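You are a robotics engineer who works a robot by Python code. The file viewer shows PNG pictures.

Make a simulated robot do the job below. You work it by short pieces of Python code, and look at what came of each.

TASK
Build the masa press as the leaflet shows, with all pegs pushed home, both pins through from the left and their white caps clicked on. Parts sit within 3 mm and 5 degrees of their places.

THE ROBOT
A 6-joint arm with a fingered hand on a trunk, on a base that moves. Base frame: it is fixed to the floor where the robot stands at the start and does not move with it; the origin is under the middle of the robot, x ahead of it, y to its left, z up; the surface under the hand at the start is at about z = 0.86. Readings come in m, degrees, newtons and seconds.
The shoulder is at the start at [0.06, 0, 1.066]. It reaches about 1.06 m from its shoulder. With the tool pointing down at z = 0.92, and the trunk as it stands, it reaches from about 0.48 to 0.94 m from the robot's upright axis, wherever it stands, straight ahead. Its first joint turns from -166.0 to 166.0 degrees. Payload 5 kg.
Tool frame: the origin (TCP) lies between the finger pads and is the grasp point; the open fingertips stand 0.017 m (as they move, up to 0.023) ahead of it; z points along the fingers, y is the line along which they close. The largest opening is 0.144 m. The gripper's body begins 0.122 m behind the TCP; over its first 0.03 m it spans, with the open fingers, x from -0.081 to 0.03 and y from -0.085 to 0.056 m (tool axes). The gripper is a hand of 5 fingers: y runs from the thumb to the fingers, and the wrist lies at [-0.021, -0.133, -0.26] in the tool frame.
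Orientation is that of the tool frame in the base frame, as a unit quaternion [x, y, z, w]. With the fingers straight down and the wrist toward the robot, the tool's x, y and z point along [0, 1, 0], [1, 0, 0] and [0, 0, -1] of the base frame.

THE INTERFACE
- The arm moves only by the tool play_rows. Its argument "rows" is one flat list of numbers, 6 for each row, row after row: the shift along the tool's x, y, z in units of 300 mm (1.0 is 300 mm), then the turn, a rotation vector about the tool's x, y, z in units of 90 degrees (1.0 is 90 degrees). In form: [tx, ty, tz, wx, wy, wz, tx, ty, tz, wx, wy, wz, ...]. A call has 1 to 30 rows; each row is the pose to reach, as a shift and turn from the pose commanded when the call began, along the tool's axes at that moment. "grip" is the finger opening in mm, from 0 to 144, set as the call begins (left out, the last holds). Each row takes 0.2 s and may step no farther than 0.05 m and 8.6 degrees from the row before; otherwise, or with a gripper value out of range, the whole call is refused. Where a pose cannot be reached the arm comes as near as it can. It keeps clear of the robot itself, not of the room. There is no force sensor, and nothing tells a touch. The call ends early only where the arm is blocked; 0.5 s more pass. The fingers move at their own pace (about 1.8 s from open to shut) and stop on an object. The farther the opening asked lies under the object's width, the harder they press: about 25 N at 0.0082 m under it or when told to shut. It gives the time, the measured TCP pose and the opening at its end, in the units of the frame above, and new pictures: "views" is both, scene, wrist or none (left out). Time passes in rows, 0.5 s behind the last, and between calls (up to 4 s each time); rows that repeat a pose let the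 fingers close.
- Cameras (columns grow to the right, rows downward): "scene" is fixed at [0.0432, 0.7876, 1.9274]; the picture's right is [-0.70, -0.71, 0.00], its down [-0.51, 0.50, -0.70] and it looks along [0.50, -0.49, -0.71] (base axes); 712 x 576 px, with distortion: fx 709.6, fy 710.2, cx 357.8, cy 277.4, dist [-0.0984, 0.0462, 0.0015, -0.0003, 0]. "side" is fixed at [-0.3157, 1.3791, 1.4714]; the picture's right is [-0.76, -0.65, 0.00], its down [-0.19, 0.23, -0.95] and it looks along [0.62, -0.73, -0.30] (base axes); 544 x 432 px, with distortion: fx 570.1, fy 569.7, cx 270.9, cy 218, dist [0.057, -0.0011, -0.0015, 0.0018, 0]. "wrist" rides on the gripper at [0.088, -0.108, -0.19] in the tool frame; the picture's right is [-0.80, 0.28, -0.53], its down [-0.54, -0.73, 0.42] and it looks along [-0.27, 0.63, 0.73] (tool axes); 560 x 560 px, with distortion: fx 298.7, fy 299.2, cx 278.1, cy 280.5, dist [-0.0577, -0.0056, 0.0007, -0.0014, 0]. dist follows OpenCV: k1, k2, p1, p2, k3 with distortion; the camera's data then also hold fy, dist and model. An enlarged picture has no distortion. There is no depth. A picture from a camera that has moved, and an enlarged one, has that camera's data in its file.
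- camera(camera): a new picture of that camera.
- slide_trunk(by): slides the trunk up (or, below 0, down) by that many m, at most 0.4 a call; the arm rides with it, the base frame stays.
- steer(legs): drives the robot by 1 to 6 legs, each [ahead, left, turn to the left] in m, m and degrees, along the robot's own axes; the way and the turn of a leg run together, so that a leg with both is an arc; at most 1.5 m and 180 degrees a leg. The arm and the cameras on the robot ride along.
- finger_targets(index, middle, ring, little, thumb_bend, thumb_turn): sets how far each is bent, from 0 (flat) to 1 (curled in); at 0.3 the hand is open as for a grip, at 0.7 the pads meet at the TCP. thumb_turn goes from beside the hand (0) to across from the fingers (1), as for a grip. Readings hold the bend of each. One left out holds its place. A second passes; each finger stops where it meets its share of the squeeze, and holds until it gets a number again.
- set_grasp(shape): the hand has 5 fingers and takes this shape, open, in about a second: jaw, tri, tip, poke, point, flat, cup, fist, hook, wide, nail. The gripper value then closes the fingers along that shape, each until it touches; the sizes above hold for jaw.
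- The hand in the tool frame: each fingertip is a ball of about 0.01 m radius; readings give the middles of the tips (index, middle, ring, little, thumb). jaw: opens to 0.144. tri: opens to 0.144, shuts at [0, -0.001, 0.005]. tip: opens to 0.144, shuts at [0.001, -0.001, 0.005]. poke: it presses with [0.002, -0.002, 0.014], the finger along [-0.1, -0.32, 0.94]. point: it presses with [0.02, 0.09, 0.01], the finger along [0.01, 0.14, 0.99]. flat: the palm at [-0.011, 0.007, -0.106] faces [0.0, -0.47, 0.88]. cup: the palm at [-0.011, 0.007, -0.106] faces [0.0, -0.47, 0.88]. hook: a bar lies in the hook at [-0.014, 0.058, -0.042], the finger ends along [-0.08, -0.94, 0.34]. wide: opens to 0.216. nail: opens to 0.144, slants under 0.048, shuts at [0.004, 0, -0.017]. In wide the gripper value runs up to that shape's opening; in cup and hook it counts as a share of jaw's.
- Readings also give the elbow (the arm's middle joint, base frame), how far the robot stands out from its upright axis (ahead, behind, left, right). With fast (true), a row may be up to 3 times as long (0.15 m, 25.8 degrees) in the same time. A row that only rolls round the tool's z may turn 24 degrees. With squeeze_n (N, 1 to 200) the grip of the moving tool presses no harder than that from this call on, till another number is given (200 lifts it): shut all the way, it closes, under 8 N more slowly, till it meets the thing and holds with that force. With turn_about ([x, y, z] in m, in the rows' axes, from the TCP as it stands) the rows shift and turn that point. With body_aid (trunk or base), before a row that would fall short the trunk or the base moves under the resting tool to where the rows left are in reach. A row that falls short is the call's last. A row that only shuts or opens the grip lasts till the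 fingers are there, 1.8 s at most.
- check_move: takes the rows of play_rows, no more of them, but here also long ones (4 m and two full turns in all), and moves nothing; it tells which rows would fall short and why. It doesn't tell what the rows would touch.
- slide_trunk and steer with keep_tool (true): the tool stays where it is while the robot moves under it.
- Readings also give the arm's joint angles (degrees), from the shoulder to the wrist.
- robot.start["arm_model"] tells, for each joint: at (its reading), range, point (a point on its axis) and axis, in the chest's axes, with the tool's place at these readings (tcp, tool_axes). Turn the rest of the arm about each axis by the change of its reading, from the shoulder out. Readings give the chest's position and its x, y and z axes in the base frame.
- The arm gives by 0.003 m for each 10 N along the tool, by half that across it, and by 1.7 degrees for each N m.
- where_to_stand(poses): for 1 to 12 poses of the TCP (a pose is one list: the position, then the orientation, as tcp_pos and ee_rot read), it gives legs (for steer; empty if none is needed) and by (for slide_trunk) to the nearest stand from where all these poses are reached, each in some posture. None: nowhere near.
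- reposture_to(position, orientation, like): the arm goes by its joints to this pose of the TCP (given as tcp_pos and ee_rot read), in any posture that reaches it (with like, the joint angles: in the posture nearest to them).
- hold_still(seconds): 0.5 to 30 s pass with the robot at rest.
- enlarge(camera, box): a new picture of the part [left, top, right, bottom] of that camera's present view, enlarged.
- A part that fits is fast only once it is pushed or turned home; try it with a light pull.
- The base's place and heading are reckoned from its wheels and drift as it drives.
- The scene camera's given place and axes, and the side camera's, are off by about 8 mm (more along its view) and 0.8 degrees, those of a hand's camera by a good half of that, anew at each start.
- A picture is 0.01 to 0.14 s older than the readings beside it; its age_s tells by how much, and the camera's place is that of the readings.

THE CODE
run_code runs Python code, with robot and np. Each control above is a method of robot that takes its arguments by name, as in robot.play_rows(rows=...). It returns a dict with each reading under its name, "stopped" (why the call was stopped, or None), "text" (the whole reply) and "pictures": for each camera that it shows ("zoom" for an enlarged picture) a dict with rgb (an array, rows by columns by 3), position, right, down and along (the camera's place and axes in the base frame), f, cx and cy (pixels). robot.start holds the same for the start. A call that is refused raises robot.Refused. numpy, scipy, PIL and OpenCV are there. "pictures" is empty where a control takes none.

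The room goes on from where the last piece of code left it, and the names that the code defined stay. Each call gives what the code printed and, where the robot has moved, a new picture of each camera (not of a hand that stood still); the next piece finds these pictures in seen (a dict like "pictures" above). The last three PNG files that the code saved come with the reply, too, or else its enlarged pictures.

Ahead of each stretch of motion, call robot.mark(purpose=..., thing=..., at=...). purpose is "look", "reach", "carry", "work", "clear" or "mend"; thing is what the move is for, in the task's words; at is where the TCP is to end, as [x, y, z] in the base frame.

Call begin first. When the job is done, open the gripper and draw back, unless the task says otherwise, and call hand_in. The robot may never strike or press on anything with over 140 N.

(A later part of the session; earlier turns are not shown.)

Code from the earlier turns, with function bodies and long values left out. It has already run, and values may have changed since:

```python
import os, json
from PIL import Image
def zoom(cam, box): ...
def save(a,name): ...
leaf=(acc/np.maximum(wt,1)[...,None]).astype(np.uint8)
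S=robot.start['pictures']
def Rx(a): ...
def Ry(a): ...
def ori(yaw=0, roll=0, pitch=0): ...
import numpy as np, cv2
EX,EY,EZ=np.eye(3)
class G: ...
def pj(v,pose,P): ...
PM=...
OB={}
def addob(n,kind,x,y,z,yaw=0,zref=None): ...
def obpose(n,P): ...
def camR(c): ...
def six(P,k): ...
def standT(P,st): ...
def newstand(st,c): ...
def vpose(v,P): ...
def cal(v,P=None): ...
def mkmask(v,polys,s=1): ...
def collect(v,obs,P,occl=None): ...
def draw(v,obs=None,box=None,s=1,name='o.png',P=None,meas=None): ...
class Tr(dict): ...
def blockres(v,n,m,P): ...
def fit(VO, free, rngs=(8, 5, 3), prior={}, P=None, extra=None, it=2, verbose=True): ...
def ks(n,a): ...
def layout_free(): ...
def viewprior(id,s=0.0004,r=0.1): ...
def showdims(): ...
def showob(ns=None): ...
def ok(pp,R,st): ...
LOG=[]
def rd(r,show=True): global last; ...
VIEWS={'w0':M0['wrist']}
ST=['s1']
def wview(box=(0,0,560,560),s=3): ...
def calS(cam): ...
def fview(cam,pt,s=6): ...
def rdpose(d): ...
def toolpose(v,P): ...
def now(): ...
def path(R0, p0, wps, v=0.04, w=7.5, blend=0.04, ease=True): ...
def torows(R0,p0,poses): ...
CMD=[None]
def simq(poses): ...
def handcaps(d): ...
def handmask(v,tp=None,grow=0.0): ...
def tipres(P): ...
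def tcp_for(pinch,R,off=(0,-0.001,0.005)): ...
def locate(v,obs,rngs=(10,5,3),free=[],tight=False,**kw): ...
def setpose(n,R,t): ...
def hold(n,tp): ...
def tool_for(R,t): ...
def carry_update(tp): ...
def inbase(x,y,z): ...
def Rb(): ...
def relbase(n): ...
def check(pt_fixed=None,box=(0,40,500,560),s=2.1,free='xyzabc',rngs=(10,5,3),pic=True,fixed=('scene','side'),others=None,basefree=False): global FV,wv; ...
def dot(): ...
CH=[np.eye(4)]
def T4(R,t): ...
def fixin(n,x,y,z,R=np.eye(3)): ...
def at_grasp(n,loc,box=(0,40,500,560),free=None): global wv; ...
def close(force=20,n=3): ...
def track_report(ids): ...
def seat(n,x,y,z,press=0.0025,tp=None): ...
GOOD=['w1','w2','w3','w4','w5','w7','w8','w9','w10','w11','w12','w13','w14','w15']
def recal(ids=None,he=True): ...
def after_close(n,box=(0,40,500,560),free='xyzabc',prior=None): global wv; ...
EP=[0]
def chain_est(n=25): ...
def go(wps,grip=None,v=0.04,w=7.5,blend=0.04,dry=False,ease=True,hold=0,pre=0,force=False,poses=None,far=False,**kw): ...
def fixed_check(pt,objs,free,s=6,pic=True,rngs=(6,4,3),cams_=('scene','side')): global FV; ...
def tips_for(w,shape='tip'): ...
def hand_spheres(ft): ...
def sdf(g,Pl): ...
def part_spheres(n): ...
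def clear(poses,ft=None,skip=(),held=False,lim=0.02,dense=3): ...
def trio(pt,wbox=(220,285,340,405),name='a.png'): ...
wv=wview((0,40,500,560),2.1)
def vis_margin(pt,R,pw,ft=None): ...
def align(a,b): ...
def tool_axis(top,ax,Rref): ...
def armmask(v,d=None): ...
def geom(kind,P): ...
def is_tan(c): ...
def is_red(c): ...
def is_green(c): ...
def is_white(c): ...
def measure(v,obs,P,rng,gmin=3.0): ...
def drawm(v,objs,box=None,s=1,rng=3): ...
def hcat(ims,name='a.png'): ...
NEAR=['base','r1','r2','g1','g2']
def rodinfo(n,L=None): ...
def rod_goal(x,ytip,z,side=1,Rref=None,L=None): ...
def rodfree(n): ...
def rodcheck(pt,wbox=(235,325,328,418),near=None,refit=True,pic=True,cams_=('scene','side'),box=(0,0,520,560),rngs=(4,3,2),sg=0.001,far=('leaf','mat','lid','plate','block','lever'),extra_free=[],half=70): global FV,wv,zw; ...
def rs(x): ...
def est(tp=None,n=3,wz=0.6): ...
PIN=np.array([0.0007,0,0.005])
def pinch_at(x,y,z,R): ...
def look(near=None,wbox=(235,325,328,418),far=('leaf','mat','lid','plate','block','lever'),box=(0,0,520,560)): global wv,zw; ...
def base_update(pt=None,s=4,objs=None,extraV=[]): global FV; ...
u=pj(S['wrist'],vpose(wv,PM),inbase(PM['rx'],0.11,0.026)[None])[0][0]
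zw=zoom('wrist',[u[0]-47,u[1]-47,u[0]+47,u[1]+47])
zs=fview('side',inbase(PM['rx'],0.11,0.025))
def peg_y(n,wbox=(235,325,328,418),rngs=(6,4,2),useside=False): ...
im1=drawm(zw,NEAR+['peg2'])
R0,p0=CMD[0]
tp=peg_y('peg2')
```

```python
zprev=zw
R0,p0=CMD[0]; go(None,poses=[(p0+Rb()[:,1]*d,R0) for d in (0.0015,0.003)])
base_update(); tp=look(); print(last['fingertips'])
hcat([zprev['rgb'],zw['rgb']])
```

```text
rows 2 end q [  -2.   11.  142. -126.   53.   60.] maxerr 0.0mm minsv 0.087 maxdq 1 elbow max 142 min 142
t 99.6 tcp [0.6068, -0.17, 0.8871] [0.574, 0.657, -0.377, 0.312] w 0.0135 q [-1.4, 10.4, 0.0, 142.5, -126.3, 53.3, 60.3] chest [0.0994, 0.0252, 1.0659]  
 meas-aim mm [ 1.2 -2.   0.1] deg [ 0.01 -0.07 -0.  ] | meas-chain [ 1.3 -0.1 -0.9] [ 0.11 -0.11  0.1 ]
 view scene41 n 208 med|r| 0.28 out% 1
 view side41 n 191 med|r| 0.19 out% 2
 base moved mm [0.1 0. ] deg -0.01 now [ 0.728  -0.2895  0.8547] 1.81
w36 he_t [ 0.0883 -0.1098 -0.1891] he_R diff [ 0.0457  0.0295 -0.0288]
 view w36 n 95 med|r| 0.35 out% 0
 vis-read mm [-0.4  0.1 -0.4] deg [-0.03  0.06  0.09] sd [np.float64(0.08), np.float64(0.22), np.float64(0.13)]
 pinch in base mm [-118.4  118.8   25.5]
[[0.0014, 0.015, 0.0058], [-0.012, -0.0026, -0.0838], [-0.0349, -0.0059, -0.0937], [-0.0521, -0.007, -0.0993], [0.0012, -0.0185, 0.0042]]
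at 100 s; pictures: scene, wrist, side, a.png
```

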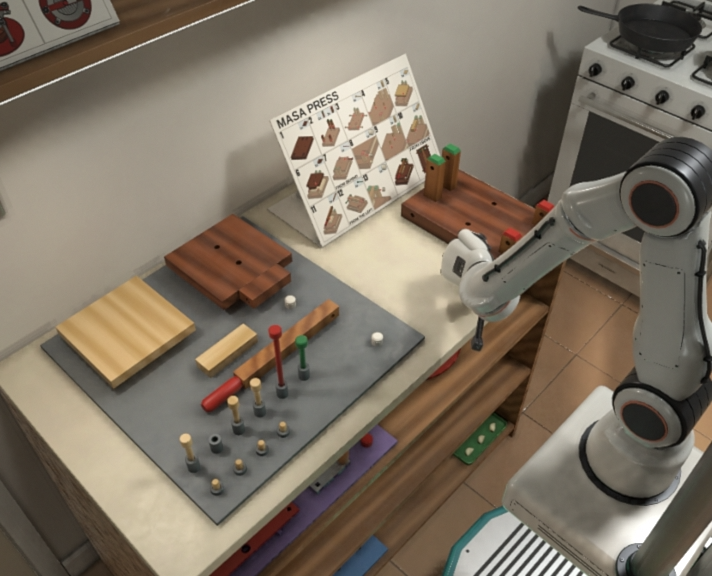

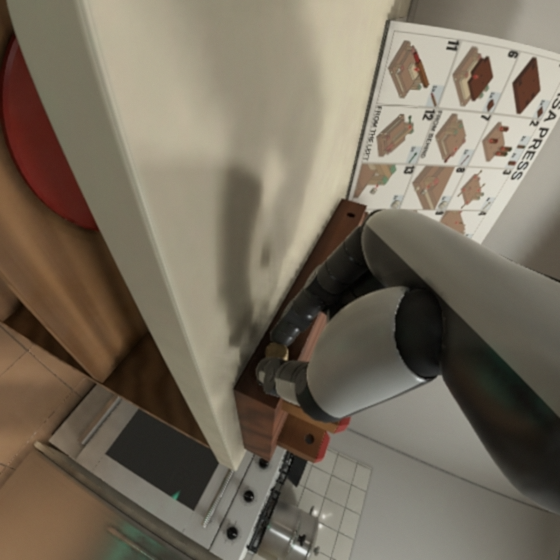

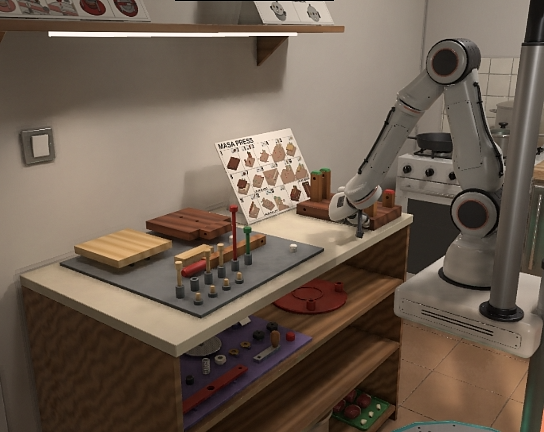

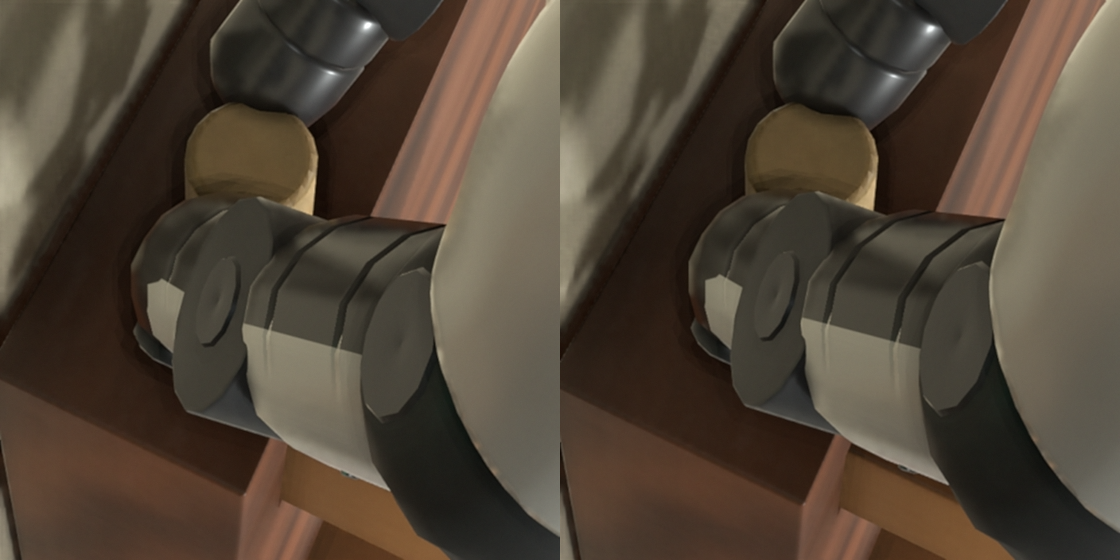

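```python
import glob
def zooms_of(vid,minf=1500):
    v=VIEWS[vid]; out=[]
    for f in sorted(glob.glob('pics/*_zoom.json')):
        j=json.load(open(f)); j=j.get('camera',j) if isinstance(j.get('camera',None),dict) else j
        if 'position' in j and np.allclose(j['position'],v['position'],atol=1e-5) and j['f']>minf:
            z={k:(np.array(x) if isinstance(x,list) else x) for k,x in j.items()}; z['rgb']=np.array(Image.open(f[:-5]+'.png').convert('RGB')); z.update(cam='wrist',id=vid,st=v['st'],rd=v['rd'],col=True,rs=2,sig=1.0); out.append(z)
    return out
print(open(sorted(glob.glob('pics/*_zoom.json'))[-1]).read()[:400])
ims=[]
for vid,y0 in (('w30',0.1797),('w31',0.1256),('w33',0.119),('w36',0.1235)):
    z=zooms_of(vid)[0]; fixin('peg2',PM['rx'],y0,PM['sz'],align(EZ,EY))
    if vid=='w36': PM['peg2.x']+=0.0005
    sd=fit([(z,['peg2'])],ks('peg2','xyz'),rngs=(3,2,1.5),verbose=False); tpv=toolpose(z,PM); B,b=obpose('base',PM)
    print(vid,(six(PM,'peg2')[:3]*1000).round(1),[round(sd[k]*1000,2) for k in ks('peg2','xyz')],'pinch y',round((B.T@(tpv[1]+tpv[0]@PIN-b))[1]*1000,1))
    u=pj(z,vpose(z,PM),obpose('peg2',PM)[1][None])[0][0].astype(int); ims.append(drawm(z,['peg2'],(u[0]-85,max(0,u[1]-85),u[0]+85,u[1]+110),2,rng=1.5))
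hcat(ims)
```

```text
{"position": [0.4896, 0.0308, 0.9263], "right": [0.4106, 0.061, 0.9097], "down": [-0.647, -0.6836, 0.3378], "along": [0.6425, -0.7273, -0.2411], "f": 1765.0, "cx": 258.7, "cy": -262.9, "age_s": 0.042}
w30 [-119.3  180.8   24.8] [np.float64(0.66), np.float64(1.09), np.float64(0.21)] pinch y 170.3
w31 [-120.5  128.    26.2] [np.float64(0.55), np.float64(0.91), np.float64(0.19)] pinch y 115.7
w33 [-120.2  119.    25.7] [np.float64(0.65), np.float64(1.58), np.float64(0.42)] pinch y 170.2
w36 [-120.5  122.1   25.1] [np.float64(0.66), np.float64(1.14), np.float64(0.25)] pinch y 118.8
at 100 s; pictures: a.png
```

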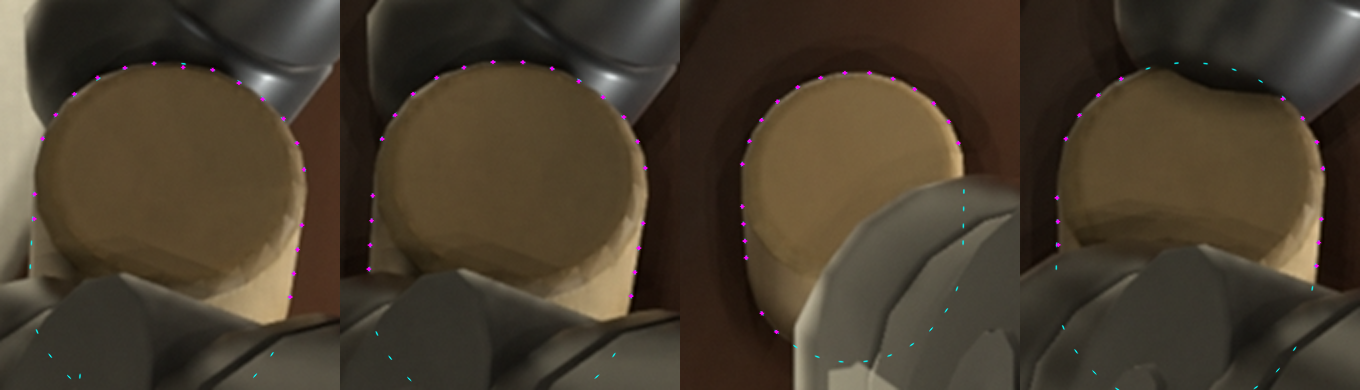

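```python
for i in ('w32','w34'): GOOD.remove(i)
CMD[0]=est(tp); R0,p0=CMD[0]
go(None,poses=[pinch_at(PM['rx']+0.0015,y,PM['sz']-0.0003,R0) for y in (0.117,0.1145,0.112,0.110,0.1085)])
base_update(); tp=look(); GOOD.remove(wv['id']); print(last['fingertips'])
fixin('peg2',PM['rx'],0.117,PM['sz'],align(EZ,EY)); sd=fit([(zw,['peg2'])],ks('peg2','xyz'),rngs=(4,3,2,1.5),verbose=False); print((six(PM,'peg2')[:3]*1000).round(1))
hcat([drawm(zw,NEAR+['peg2'],rng=1.5)])
```

```text
est-vis mm [-0.4  0.3  0.2] deg [-0.01  0.01 -0.05]
rows 5 end q [   0.   11.  142. -128.   52.   61.] maxerr 0.0mm minsv 0.085 maxdq 0 elbow max 142 min 142
t 100.9 tcp [0.6061, -0.1745, 0.8884] [0.574, 0.656, -0.378, 0.311] w 0.0129 q [-0.3, 10.3, 0.0, 142.3, -126.9, 52.5, 60.4] chest [0.0996, 0.0276, 1.0657]  
 meas-aim mm [-0.4  5.7  1.7] deg [-0.02  0.04 -0.18] | meas-chain [-0.   6.   0.7] [ 0.04 -0.01 -0.05]
 view scene42 n 202 med|r| 0.29 out% 0
 view side42 n 193 med|r| 0.21 out% 3
 base moved mm [-0.  0.] deg -0.01 now [ 0.728  -0.2895  0.8547] 1.81
w37 he_t [ 0.0874 -0.1079 -0.1884] he_R diff [-0.1057  0.1686 -0.0496]
 view w37 n 97 med|r| 0.39 out% 0
 vis-read mm [ 0.6 -0.3 -0.7] deg [0.06 0.04 0.19] sd [np.float64(0.08), np.float64(0.22), np.float64(0.12)]
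 pinch in base mm [-118.3  113.9   26.5]
[[0.0024, 0.0145, 0.0058], [-0.012, -0.0026, -0.0838], [-0.0349, -0.0059, -0.0937], [-0.0521, -0.007, -0.0993], [0.0024, -0.0175, 0.0046]]
[-120.2  117.8   25.3]
at 101 s; pictures: scene, wrist, side, a.png
```

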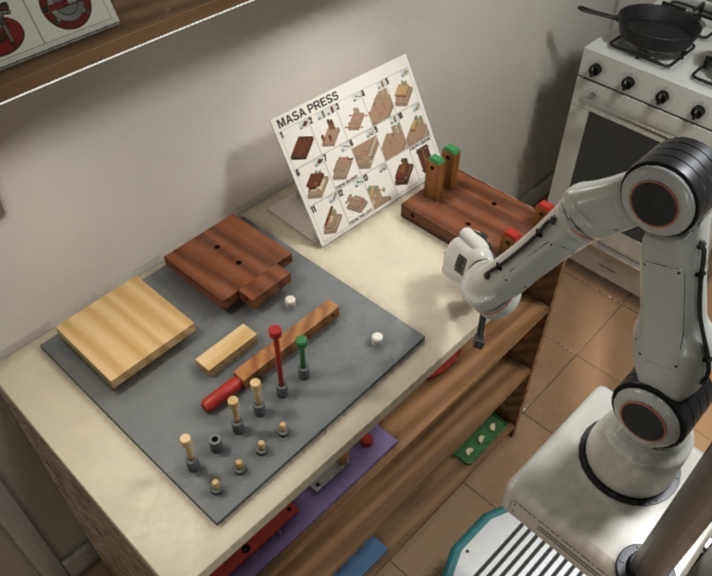

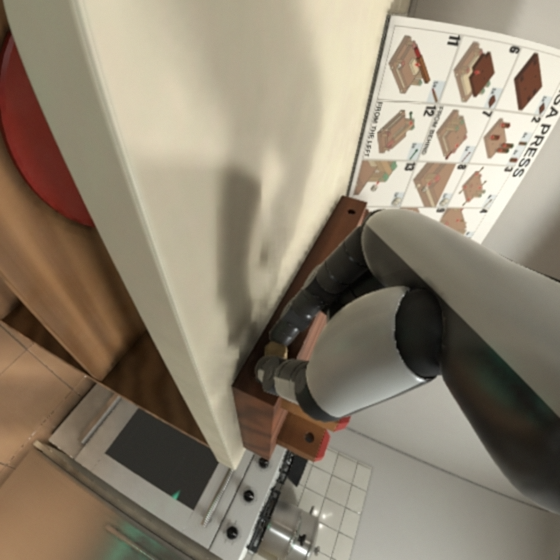

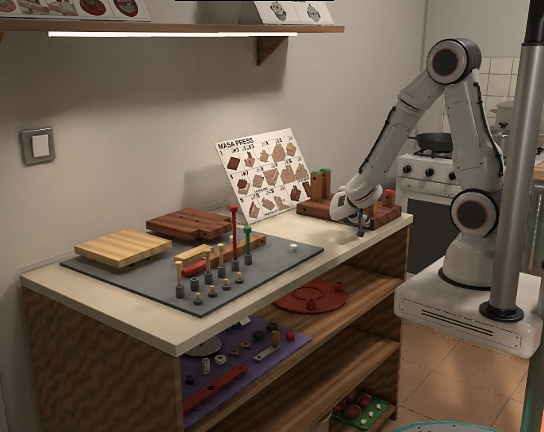

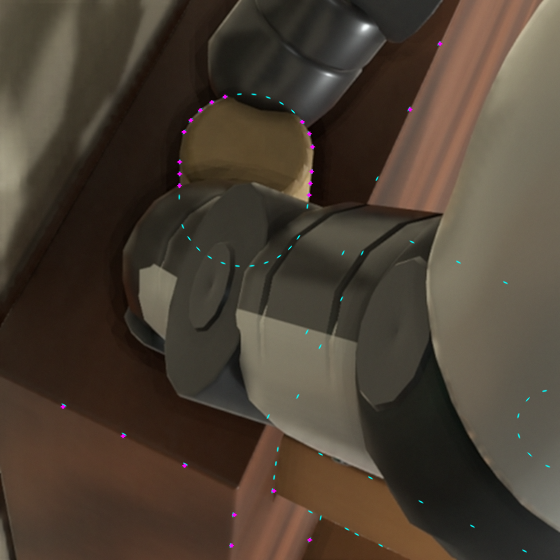

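```python
t=obpose('peg1',PM)[1]; Rg=ori(-50,36); pg=tcp_for(t-[0,0,0.006],Rg,PIN); R0,p0=CMD[0]
wps=[(p0+[0,0.04,0.004],R0),((0.605,-0.05,0.97),Ry(6)@ori(-2,-50)),((0.59,0.2,1.07),ori(-20,-12)),((0.61,0.45,1.08),ori(-44,28)),(pg+[0,0,0.085],Rg),(pg+[0,0,0.035],Rg)]
ps=go(wps,pre=1,v=0.046,blend=0.03,dry=True); print(clear(ps[2:],tips_for(0.032),skip=['peg2']),clear([(pg,Rg)],tips_for(0.032),skip=['peg1']))
robot.mark(purpose='reach',thing='second peg',at=list(pg))
go(wps,grip=32,pre=1,v=0.046,blend=0.03)
tp=at_grasp('peg1',[0,0,-0.006]); GOOD.append(wv['id'])
def head_check(n,side=1):
    global FV
    pt=obpose(n,PM)[1]; FV=[fview(c,pt) for c in ('scene','side')]
    for v in FV: v.update(rd=last,col=True); handmask(v,now(),grow=0.002); armmask(v)
    sd=fit([(v,NEAR+[n]) for v in FV],ks(n,'xyz')+ks('base','xyc'),rngs=(6,4,3,2)); print(n,(six(PM,n)[:3]*1000).round(1),[round(sd[k]*1000,2) for k in ks(n,'xyz')],'base',obpose('base',PM)[1],np.degrees(PM['base.c']))
    ims=[]
    for v in FV:
        u=pj(v,vpose(v,PM),pt[None])[0][0].astype(int); ims.append(draw(v,NEAR+[n],(u[0]-60,u[1]-70,u[0]+80,u[1]+60),4,name=None))
    hcat(ims)
head_check('peg2')
```

```text
rows 22 end q [-60.  30.  88. -77.  70. 134.] maxerr 0.0mm minsv 0.085 maxdq 12 elbow max 142 min 87
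[] [(9.6, 'peg3', 'ring', 0)]
rows 22 end q [-60.  30.  88. -77.  70. 134.] maxerr 0.0mm minsv 0.085 maxdq 12 elbow max 142 min 87
t 107.2 tcp [0.6672, 0.5481, 0.9936] [0.892, 0.329, 0.289, -0.108] w 0.0298 q [-60.3, 29.6, 0.0, 88.9, -76.8, 69.0, 134.2] chest [0.0998, 0.0275, 1.0656]  
 meas-aim mm [-0.3 -0.8  0.4] deg [0.05 0.13 0.39] | meas-chain [ 0.8  2.3 -0.1] [-0.04  0.01  0.31]
w38 he_t [ 0.0866 -0.1076 -0.1904] he_R diff [0.0441 0.1841 0.0872]
 view w38 n 412 med|r| 0.27 out% 2
 vis-read mm [-1.3  0.3 -0.3] deg [ 0.06  0.06 -0.07] sd [np.float64(0.05), np.float64(0.06), np.float64(0.09)]
peg1 point in tool mm [-18.6   0.8  34.4] tips [-0.0001, 0.0263, 0.0058] [-0.0004, -0.0274, 0.0038]
 view scene43 n 105 med|r| 0.3 out% 0
 view side43 n 255 med|r| 0.3 out% 0
peg2 [-119.4  116.2   24.7] [np.float64(0.13), np.float64(0.2), np.float64(0.16)] base [ 0.7276 -0.2902  0.8547] 2.028443817181116
at 107 s; pictures: scene, wrist, side, dot.png, a.png
```

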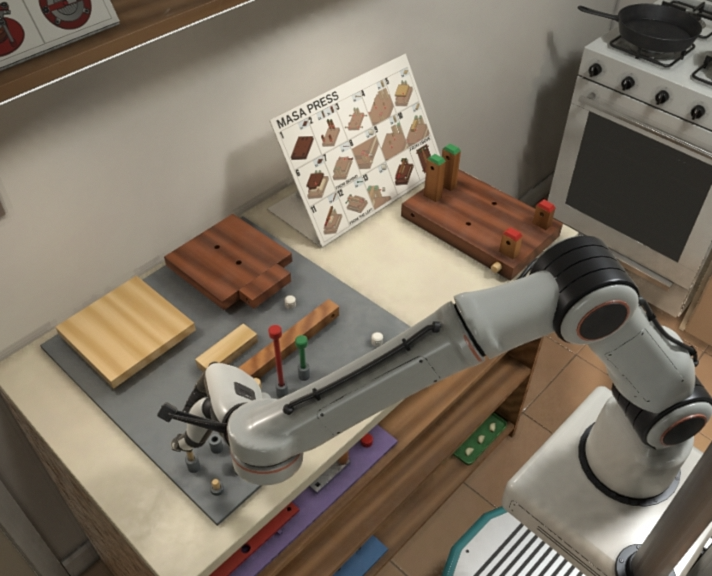

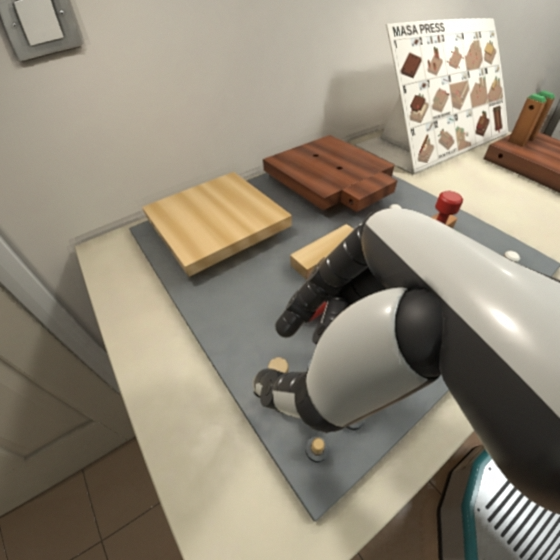

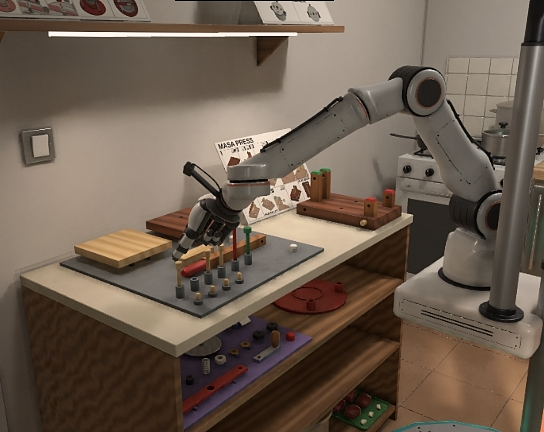

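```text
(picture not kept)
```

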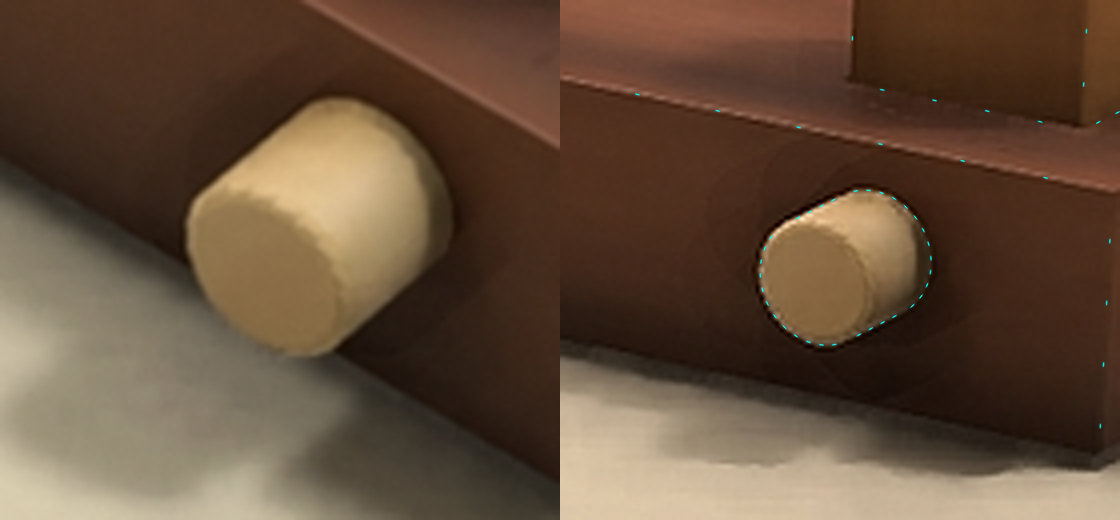

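```python
base_update()
CMD[0]=est(tp)
go([(pg+[0,0,0.02],Rg),(pg,Rg)],v=0.012,blend=0.005)
close(20,2)
wv=wview((0,40,500,560),2.1); tp=locate(wv,[k for k in OB if k!='peg1']); GOOD.append(wv['id']); hold('peg1',tp)
R0,p0=CMD[0]
Ri=Rb()@Ry(4)@ori(0,-54); pt,Rr=tool_axis(inbase(PM['gx'],0.1+0.012+0.090,PM['sz']+0.001),Rb()[:,1],Ri)
ps=[(p0+[0,0,z],R0) for z in (0.006,0.016,0.03)]
ps+=path(R0,ps[-1][0],[(p0+[0,0,0.06],R0),(p0+[0.0,0,0.13],R0),((0.72,0.42,1.16),ori(-40,22)),((0.77,0.2,1.14),ori(-20,-10)),((0.82,-0.02,1.03),Ry(3)@ori(-3,-44)),(pt+[0,0.004,0.04],Rr),(pt,Rr)],v=0.045,blend=0.03)
go(None,poses=ps,dry=True); print(clear(ps[3:],held=True,skip=['ps1'],lim=0.03))
```

```text
view scene43 n 322 med|r| 0.38 out% 1
 view side43 n 349 med|r| 0.26 out% 3
 base moved mm [ 0.3 -0.1] deg 0.08 now [ 0.7279 -0.2903  0.8547] 2.11
 est-vis mm [ 0.1 -0.6  0.1] deg [-0.01 -0.02 -0.06]
rows 5 end q [-60.  33.  90. -78.  67. 139.] maxerr 0.0mm minsv 0.099 maxdq 1 elbow max 90 min 89
t 108.5 tcp [0.6671, 0.5482, 0.9593] [0.894, 0.324, 0.29, -0.106] w 0.0298 q [-60.3, 32.4, 0.0, 89.6, -77.9, 67.3, 138.5] chest [0.0999, 0.0276, 1.0656]  
 meas-aim mm [-0.4 -0.7  1.1] deg [ 0.02  0.08 -0.28] | meas-chain [-0.7  1.2  0.2] [ 0.04  0.14 -0.1 ]
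rows 2 end q [-60.  33.  90. -78.  67. 139.] maxerr 0.0mm minsv 0.099 maxdq 0 elbow max 90 min 90
t 110.2 tcp [0.6673, 0.5484, 0.9598] [0.894, 0.325, 0.289, -0.107] w 0.0136 q [-60.3, 32.4, 0.0, 89.6, -77.9, 67.3, 138.4] chest [0.0999, 0.0276, 1.0656]  
 meas-aim mm [-0.2 -0.5  1.6] deg [ 0.05  0.21 -0.13] | meas-chain [-0.4  1.4  0.7] [0.06 0.26 0.05]
 tips [0.0013, 0.0167, 0.006] [-0.0001, -0.0161, 0.0045]
w39 he_t [ 0.0873 -0.108  -0.1897] he_R diff [-0.0505  0.0793 -0.0589]
 view w39 n 476 med|r| 0.28 out% 2
 vis-read mm [ 0.4  0.8 -0.2] deg [-0.05  0.06 -0.07] sd [np.float64(0.04), np.float64(0.06), np.float64(0.07)]
held peg1 t [0.0031 0.0001 0.0011] axes [[0.624, 0.64, 0.448], [0.518, -0.768, 0.376], [0.585, -0.003, -0.811]]
rows 25 end q [  -9.   36.   99. -103.   52.   41.] maxerr 0.0mm minsv 0.087 maxdq 12 elbow max 99 min 79
[(8.2, 'base', 'PART', 21), (13.4, 'table', 'indextip', 21)]
at 110 s; pictures: scene, wrist, side, 480_zoom.png, 481_zoom.png, 482_zoom.png
```

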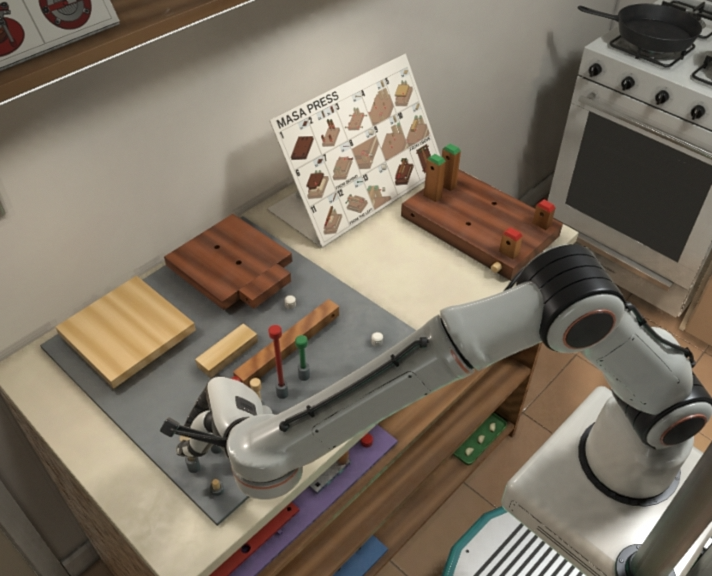

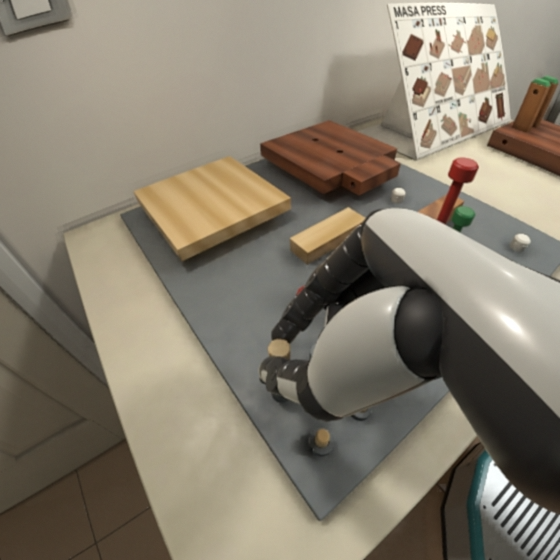

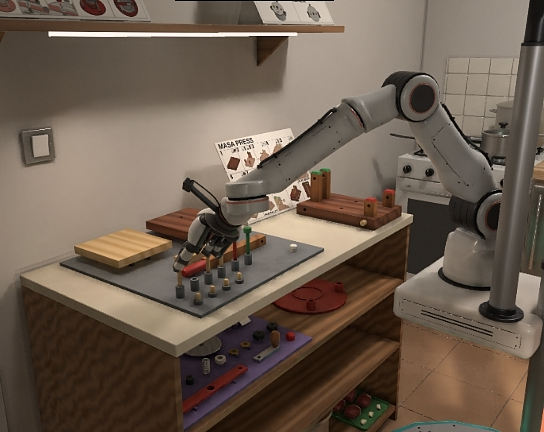

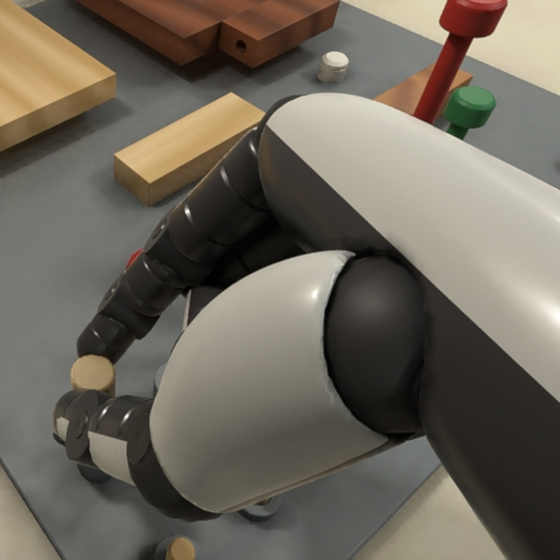

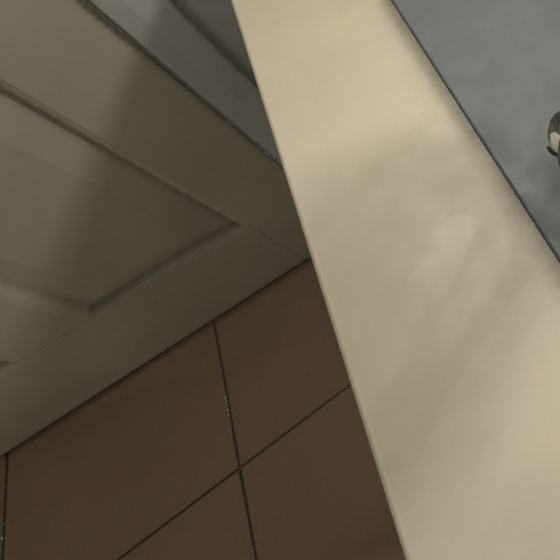

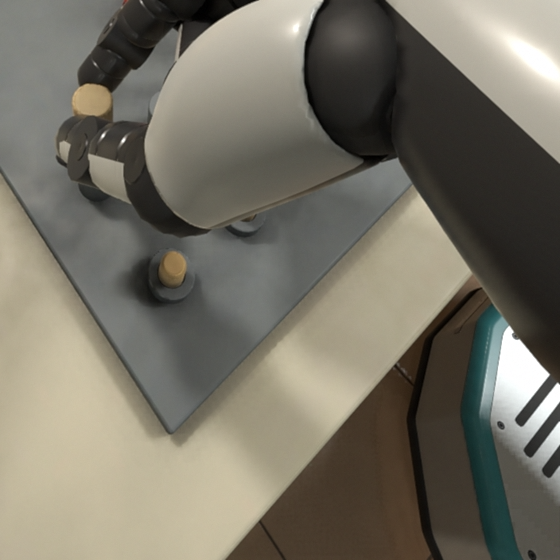

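```python
robot.mark(purpose='carry',thing='second peg',at=list(pt-Rb()[:,1]*0.088))
go(None,poses=ps)
NEAR=['base','r1','r2','g1','g2']
tp=rodcheck(inbase(PM['gx'],0.125,0.025),rngs=(12,7,4,2),sg=0.002,half=100)
```

```text
rows 25 end q [  -9.   36.   99. -103.   52.   41.] maxerr 0.0mm minsv 0.087 maxdq 12 elbow max 99 min 79
t 115.6 tcp [0.8424, -0.0459, 0.8924] [0.607, 0.65, -0.34, 0.305] w 0.0132 q [-12.5, 36.7, 0.0, 96.7, -99.8, 56.3, 38.1] chest [0.1002, 0.0265, 1.0652]  
 meas-aim mm [ 1.8 37.7  4.4] deg [-0.09  0.12 -0.27] | meas-chain [  1.7 -33.6  -2.2] [-0.13  0.29 -0.26]
w40 he_t [ 0.0865 -0.1092 -0.1894] he_R diff [0.0798 0.1742 0.2261]
 view w40 n 166 med|r| 0.44 out% 4
 vis-read mm [-0.2  0.8  0.2] deg [-0.01 -0.09 -0.14] sd [np.float64(0.05), np.float64(0.04), np.float64(0.04)]
 view w40 n 157 med|r| 0.51 out% 3
 view side46 n 48 med|r| 0.23 out% 0
 part moved in hand mm [ 0.3 -0.2  0.1] axis [0.013 0.    0.003]
held peg1 t [0.0029 0.0002 0.0011] axes [[0.622, 0.64, 0.451], [0.524, -0.769, 0.366], [0.581, 0.009, -0.814]]
  peg1 top mm [123.5 240.2  31.4] tip [121.7 150.2  31.3] axis [0.0197 0.9998 0.0015]
at 116 s; pictures: scene, wrist, side, a.png
```

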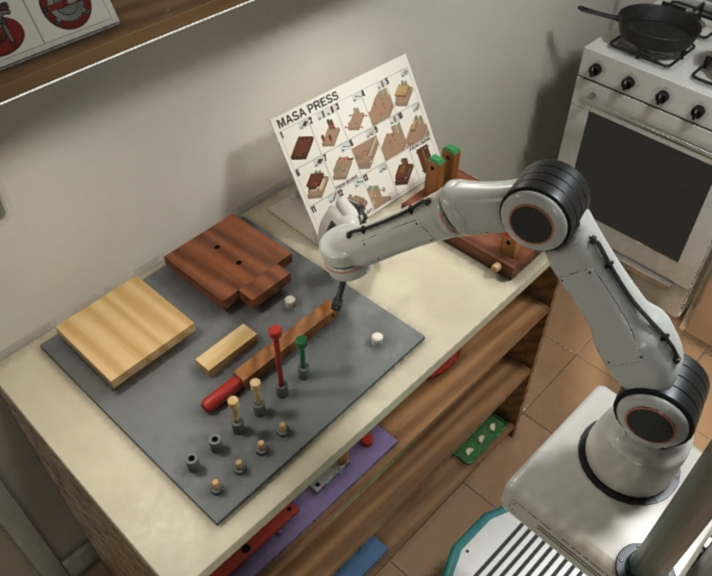

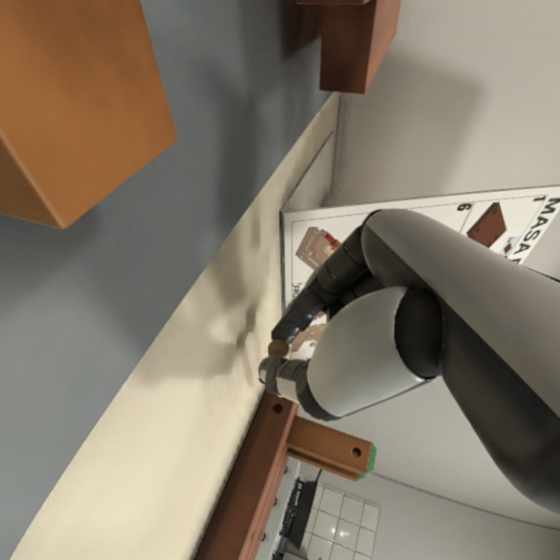

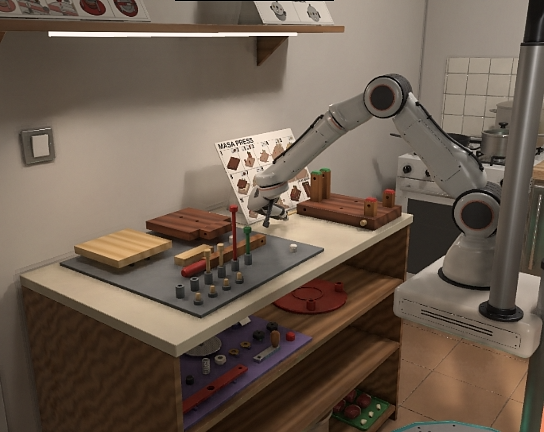

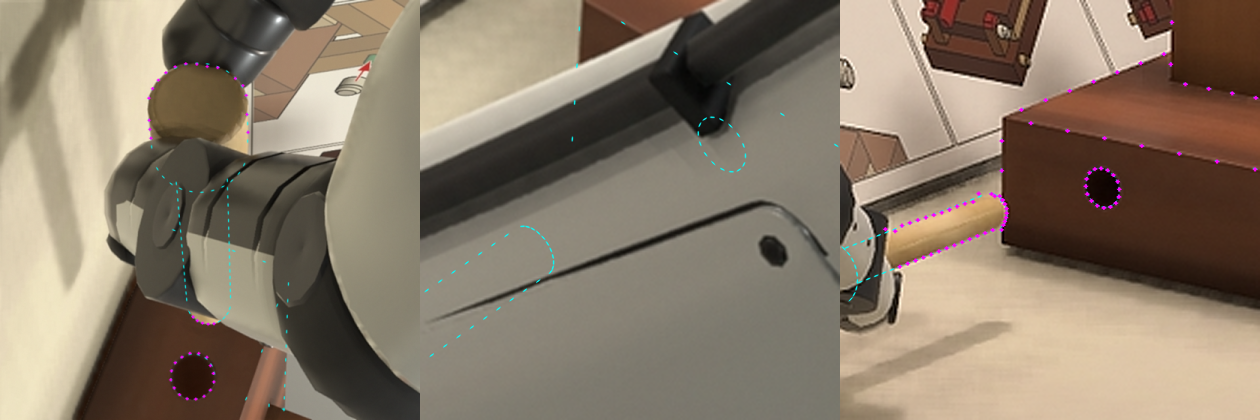

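```python
print(last['text'])
print('aim',CMD[0][1],'chain',chain_est()[1],'now',now()[1],'last pose',ps[-1][0],'first',ps[0][0])
Rs,ts=standT(PM,ST[0])
for d in LOG[-6:]: print(d['clock'],d['tcp_pos'],d['chain'][:3,3])
print(np.linalg.norm(LOG[-1]['chain'][:3,3]-LOG[-2]['chain'][:3,3]),np.linalg.norm(np.array(LOG[-1]['tcp_pos'])-LOG[-2]['tcp_pos']),np.linalg.norm(ps[-1][0]-ps[0][0]))
print(np.linalg.det(CH[0][:3,:3]),np.linalg.det(CMD[0][0]),np.linalg.det(ps[-1][1]), np.linalg.det(chain_est()[0]))
```

```text
clock: 115.6
tcp_pos: [0.8424, -0.0459, 0.8924]
ee_rot: [0.607, 0.65, -0.34, 0.305]
width: 0.0132
shape: tip
bend: [0.66, 1.0, 1.0, 1.0, 0.67, 1.0]
fingertips: [[0.0013, 0.0167, 0.006], [-0.0121, -0.0036, -0.0832], [-0.0357, -0.0058, -0.0929], [-0.052, -0.0082, -0.0996], [0.0006, -0.0163, 0.0038]]
joint angles: [-12.5, 36.7, 0.0, 96.7, -99.8, 56.3, 38.1]
elbow: [0.3955, 0.0807, 1.3271]
joints allow a turn about the tool's z of: [110.0, -110.0]
trunk travel left (down, up): [-0.475, 0.115]
robot x, y, heading: [0.0988, 0.0222, 0.3]
stands out: [0.807, 0.319, 0.319, 0.319]
chest position: [0.1002, 0.0265, 1.0652]
chest axes: [[1.0, 0.0003, -0.0017], [-0.0003, 1.0, -0.0007], [0.0017, 0.0007, 1.0]]
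aim [ 0.8407 -0.085   0.8846] chain [ 0.8408 -0.0136  0.8912] now [ 0.8425 -0.0472  0.889 ] last pose [ 0.8407 -0.085   0.8846] first [0.6691 0.5481 0.9605]
99.6 [0.6068, -0.17, 0.8871] [ 0.0866 -0.2424  0.1211]
100.9 [0.6061, -0.1745, 0.8884] [ 0.0761 -0.2419  0.1212]
107.2 [0.6672, 0.5481, 0.9936] [ 0.8036 -0.1805  0.0247]
108.5 [0.6671, 0.5482, 0.9593] [ 0.8042 -0.1791  0.0594]
110.2 [0.6673, 0.5484, 0.9598] [ 0.8042 -0.1791  0.0594]
115.6 [0.8424, -0.0459, 0.8924] [ 0.2439 -0.0071  0.1163]
0.5888517647738982 0.6232136551777409 0.6602500764450723
0.5365798157134348 1.0000000000000002 1.0000000000000002 0.5365798157134343
at 116 s; pictures: none, as the robot has not moved
```

```python
def orth(R): U,_,Vt=np.linalg.svd(R); return U@Vt
L_=[d for d in LOG if 'chain' in d]; oldc=[d['chain'].copy() for d in L_]; cur=oldc[0].copy()
for k in range(1,len(L_)):
    s_=np.cbrt(np.linalg.det(oldc[k-1][:3,:3])); cur=T4(orth(oldc[k][:3,:3]),cur[:3,3]+(oldc[k][:3,3]-oldc[k-1][:3,3])/s_); L_[k]['chain']=cur.copy()
CH[0]=cur.copy()
_ce=chain_est
def chain_est(n=25):
    CH[0][:3,:3]=orth(CH[0][:3,:3]); R,p=_ce(n); return orth(R),p
print((now()[1]-chain_est()[1])*1000)
CMD[0]=est(tp)
robot.mark(purpose='carry',thing='second peg',at=list(rod_goal(PM['gx'],0.026,PM['sz'])[0]))
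go([rod_goal(PM['gx'],0.125,PM['sz']),rod_goal(PM['gx'],0.106,PM['sz'])],v=0.016,blend=0.008)
tp=rodcheck(inbase(PM['gx'],0.11,0.025),cams_=('side',))
```

```text
[-10.7116   5.1348   2.4413]
 est-vis mm [ 2.5 -1.4 -0.6] deg [ 0.04 -0.04  0.1 ]
rows 5 end q [  -8.   36.   99. -104.   52.   42.] maxerr 0.0mm minsv 0.086 maxdq 1 elbow max 99 min 97
t 117.6 tcp [0.8374, -0.0891, 0.8864] [0.602, 0.656, -0.335, 0.309] w 0.0132 q [-8.0, 35.2, 0.0, 100.5, -104.5, 51.2, 42.8] chest [0.1, 0.0263, 1.0652]  
 meas-aim mm [-3.3  0.3 -0.5] deg [ 0.27 -0.07  0.15] | meas-chain [-11.6   4.8   1.5] [ 0.14  0.05 -0.17]
w41 he_t [ 0.0879 -0.1093 -0.1891] he_R diff [-0.069   0.1633 -0.0497]
 view w41 n 126 med|r| 0.44 out% 6
 vis-read mm [ 0.2  0.8 -0.5] deg [0.06 0.04 0.08] sd [np.float64(0.1), np.float64(0.09), np.float64(0.06)]
 view w41 n 146 med|r| 0.42 out% 1
 view side47 n 46 med|r| 0.25 out% 0
 part moved in hand mm [-0.6  0.9  0.2] axis [-0.002 -0.     0.   ]
held peg1 t [ 0.0033 -0.0002  0.0001] axes [[0.623, 0.64, 0.45], [0.524, -0.769, 0.367], [0.581, 0.008, -0.814]]
  peg1 top mm [116.5 198.2  25. ] tip [117.  108.1  24.4] axis [-0.0058  1.      0.0062]
at 118 s; pictures: scene, wrist, side, a.png
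```

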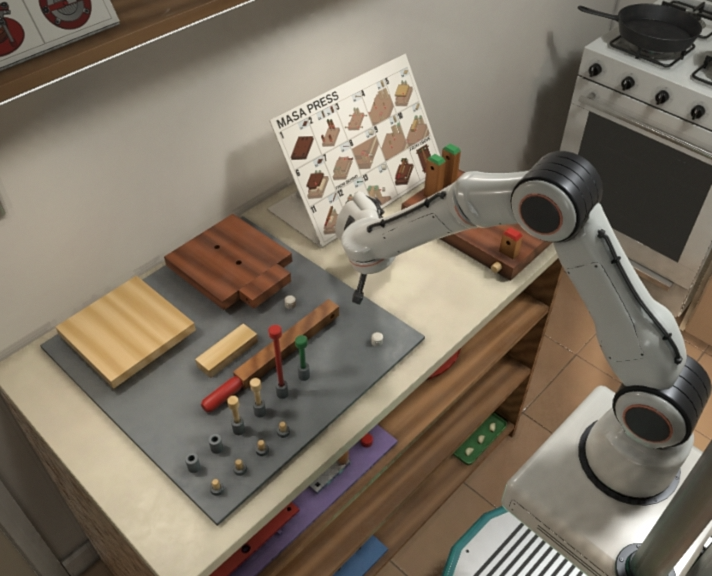

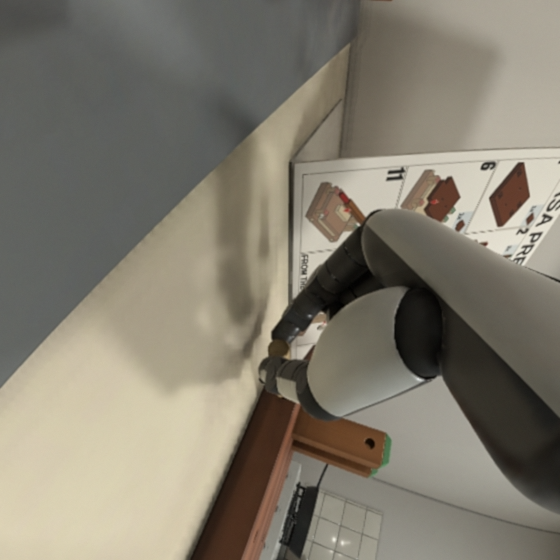

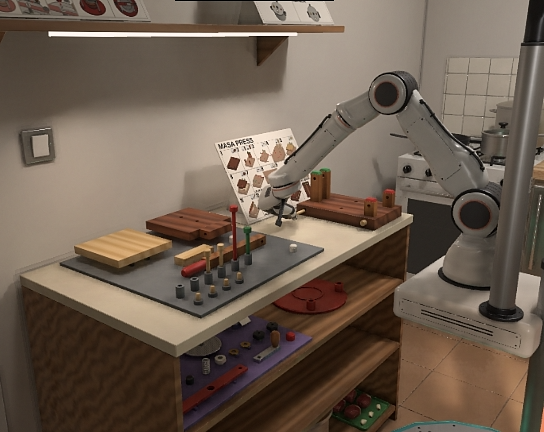

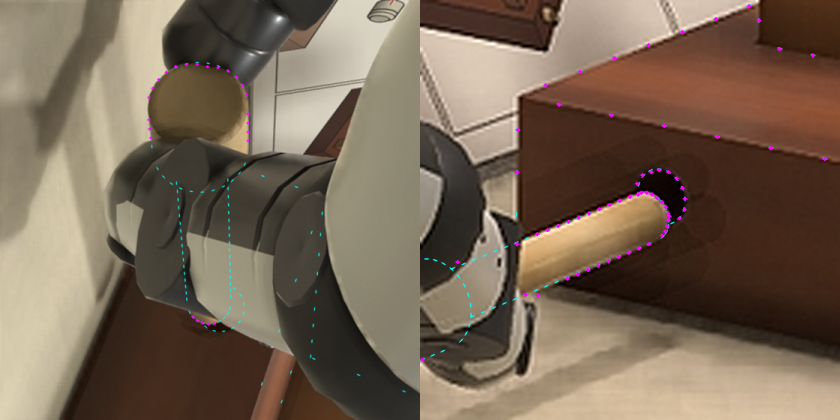

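```python
EP[0]+=1
for d in LOG[-2:]: d['ep']=EP[0]
CMD[0]=est(tp)
robot.mark(purpose='work',thing='second peg',at=list(rod_goal(PM['gx'],0.026,PM['sz'])[0]))
go(None,poses=[rod_goal(PM['gx'],y,PM['sz']) for y in (0.1065,0.104,0.101,0.098,0.094,0.090)])
tp=rodcheck(inbase(PM['gx'],0.11,0.025),cams_=('side',))
```

```text
est-vis mm [0.2 0.  0.6] deg [-0.12  0.03 -0.13]
rows 6 end q [  -6.   36.  100. -105.   50.   42.] maxerr 0.0mm minsv 0.084 maxdq 1 elbow max 100 min 99
t 119.3 tcp [0.8428, -0.1075, 0.886] [0.602, 0.654, -0.335, 0.313] w 0.0132 q [-6.3, 35.6, 0.0, 100.1, -105.8, 50.1, 43.3] chest [0.1, 0.0262, 1.0652]  
 meas-aim mm [ 1.  -1.2 -0.6] deg [-0.04 -0.43  0.22] | meas-chain [ 0.4 -0.4 -0.6] [ 0.01 -0.32  0.17]
w42 he_t [ 0.0877 -0.1086 -0.1911] he_R diff [ 0.0546  0.0991 -0.048 ]
 view w42 n 116 med|r| 0.36 out% 1
 vis-read mm [-0.2  1.8  0.5] deg [0.04 0.18 0.02] sd [np.float64(0.09), np.float64(0.11), np.float64(0.1)]
 view w42 n 134 med|r| 0.36 out% 0
 view side48 n 36 med|r| 0.34 out% 0
 part moved in hand mm [-0.1 -0.1 -0.2] axis [0.004 0.    0.001]
held peg1 t [ 0.0034 -0.0002  0.0002] axes [[0.622, 0.64, 0.451], [0.527, -0.768, 0.363], [0.579, 0.012, -0.815]]
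  peg1 top mm [120.9 180.6  25.4] tip [120.9  90.5  25.3] axis [-0.0001  1.      0.001 ]
at 119 s; pictures: scene, wrist, side, a.png
```

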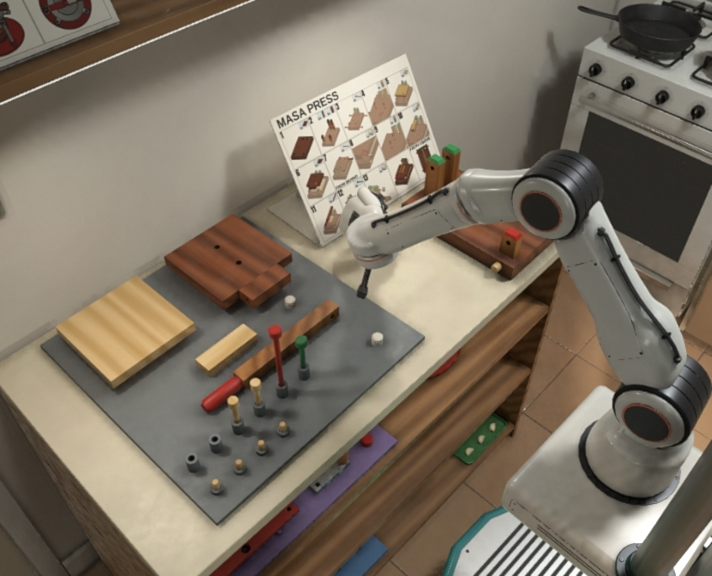

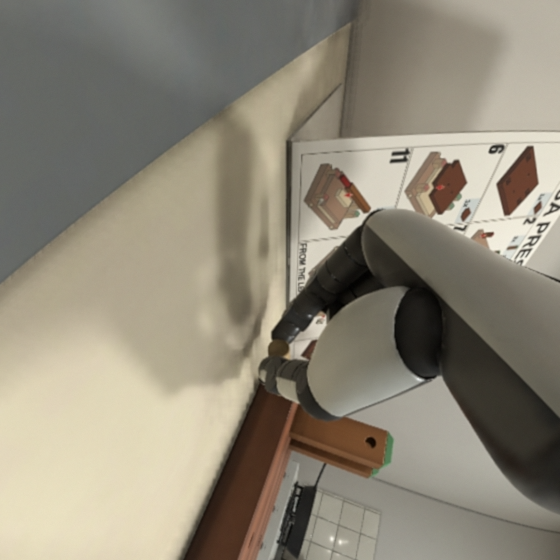

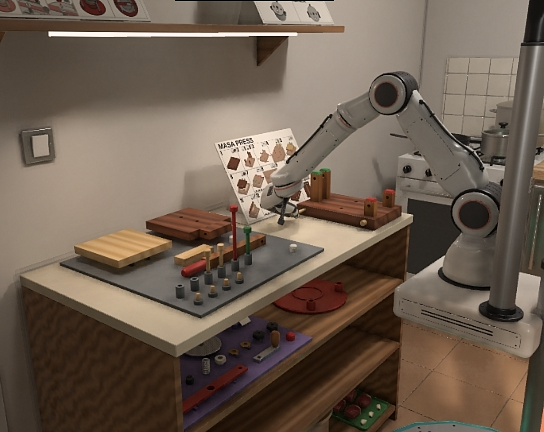

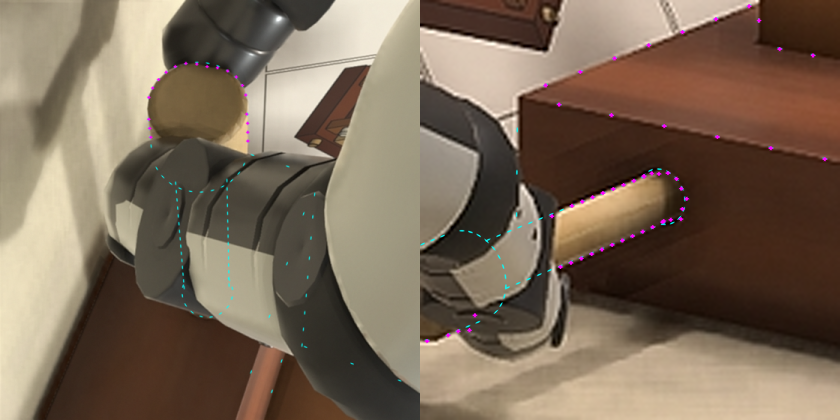

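```python
CMD[0]=est(tp)
go(None,poses=[rod_goal(PM['gx'],y,PM['sz']) for y in (0.085,0.075,0.063,0.052,0.045,0.040,0.036,0.032,0.030)])
tp=rodcheck(inbase(PM['gx'],0.11,0.025),cams_=('side',)); base_update()
```

```text
est-vis mm [-0.3 -0.4 -0.1] deg [ 0.04  0.08 -0.07]
rows 9 end q [  -0.   36.  100. -109.   45.   45.] maxerr 0.0mm minsv 0.076 maxdq 1 elbow max 100 min 100
t 121.3 tcp [0.843, -0.1672, 0.8893] [0.603, 0.654, -0.335, 0.312] w 0.0131 q [0.0, 35.3, 0.0, 100.4, -109.2, 45.0, 45.3] chest [0.0999, 0.0262, 1.0652]  
 meas-aim mm [-1.2 -0.9  2.7] deg [ 0.16 -0.23 -0.14] | meas-chain [-1.  0.  2.] [ 0.16 -0.21 -0.  ]
w43 he_t [ 0.0893 -0.1072 -0.1881] he_R diff [ 0.0089  0.0567 -0.1113]
 view w43 n 84 med|r| 0.32 out% 0
 vis-read mm [ 0.7  1.6 -1.6] deg [-0.04  0.15  0.23] sd [np.float64(0.11), np.float64(0.13), np.float64(0.08)]
 view w43 n 80 med|r| 0.34 out% 1
 view side49 n 14 med|r| 0.35 out% 0
 part moved in hand mm [-0.4  0.4 -0.1] axis [0.008 0.    0.002]
held peg1 t [ 0.0038 -0.0004 -0.0002] axes [[0.62, 0.64, 0.454], [0.532, -0.768, 0.356], [0.576, 0.021, -0.817]]
  peg1 top mm [119.4 121.2  26.8] tip [118.8  31.1  26.3] axis [0.0067 1.     0.0046]
 view scene49 n 137 med|r| 0.39 out% 1
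 view side49 n 238 med|r| 0.26 out% 2
 base moved mm [0.1 0.1] deg -0.01 now [ 0.7279 -0.2902  0.8547] 2.1
at 121 s; pictures: scene, wrist, side, a.png
```

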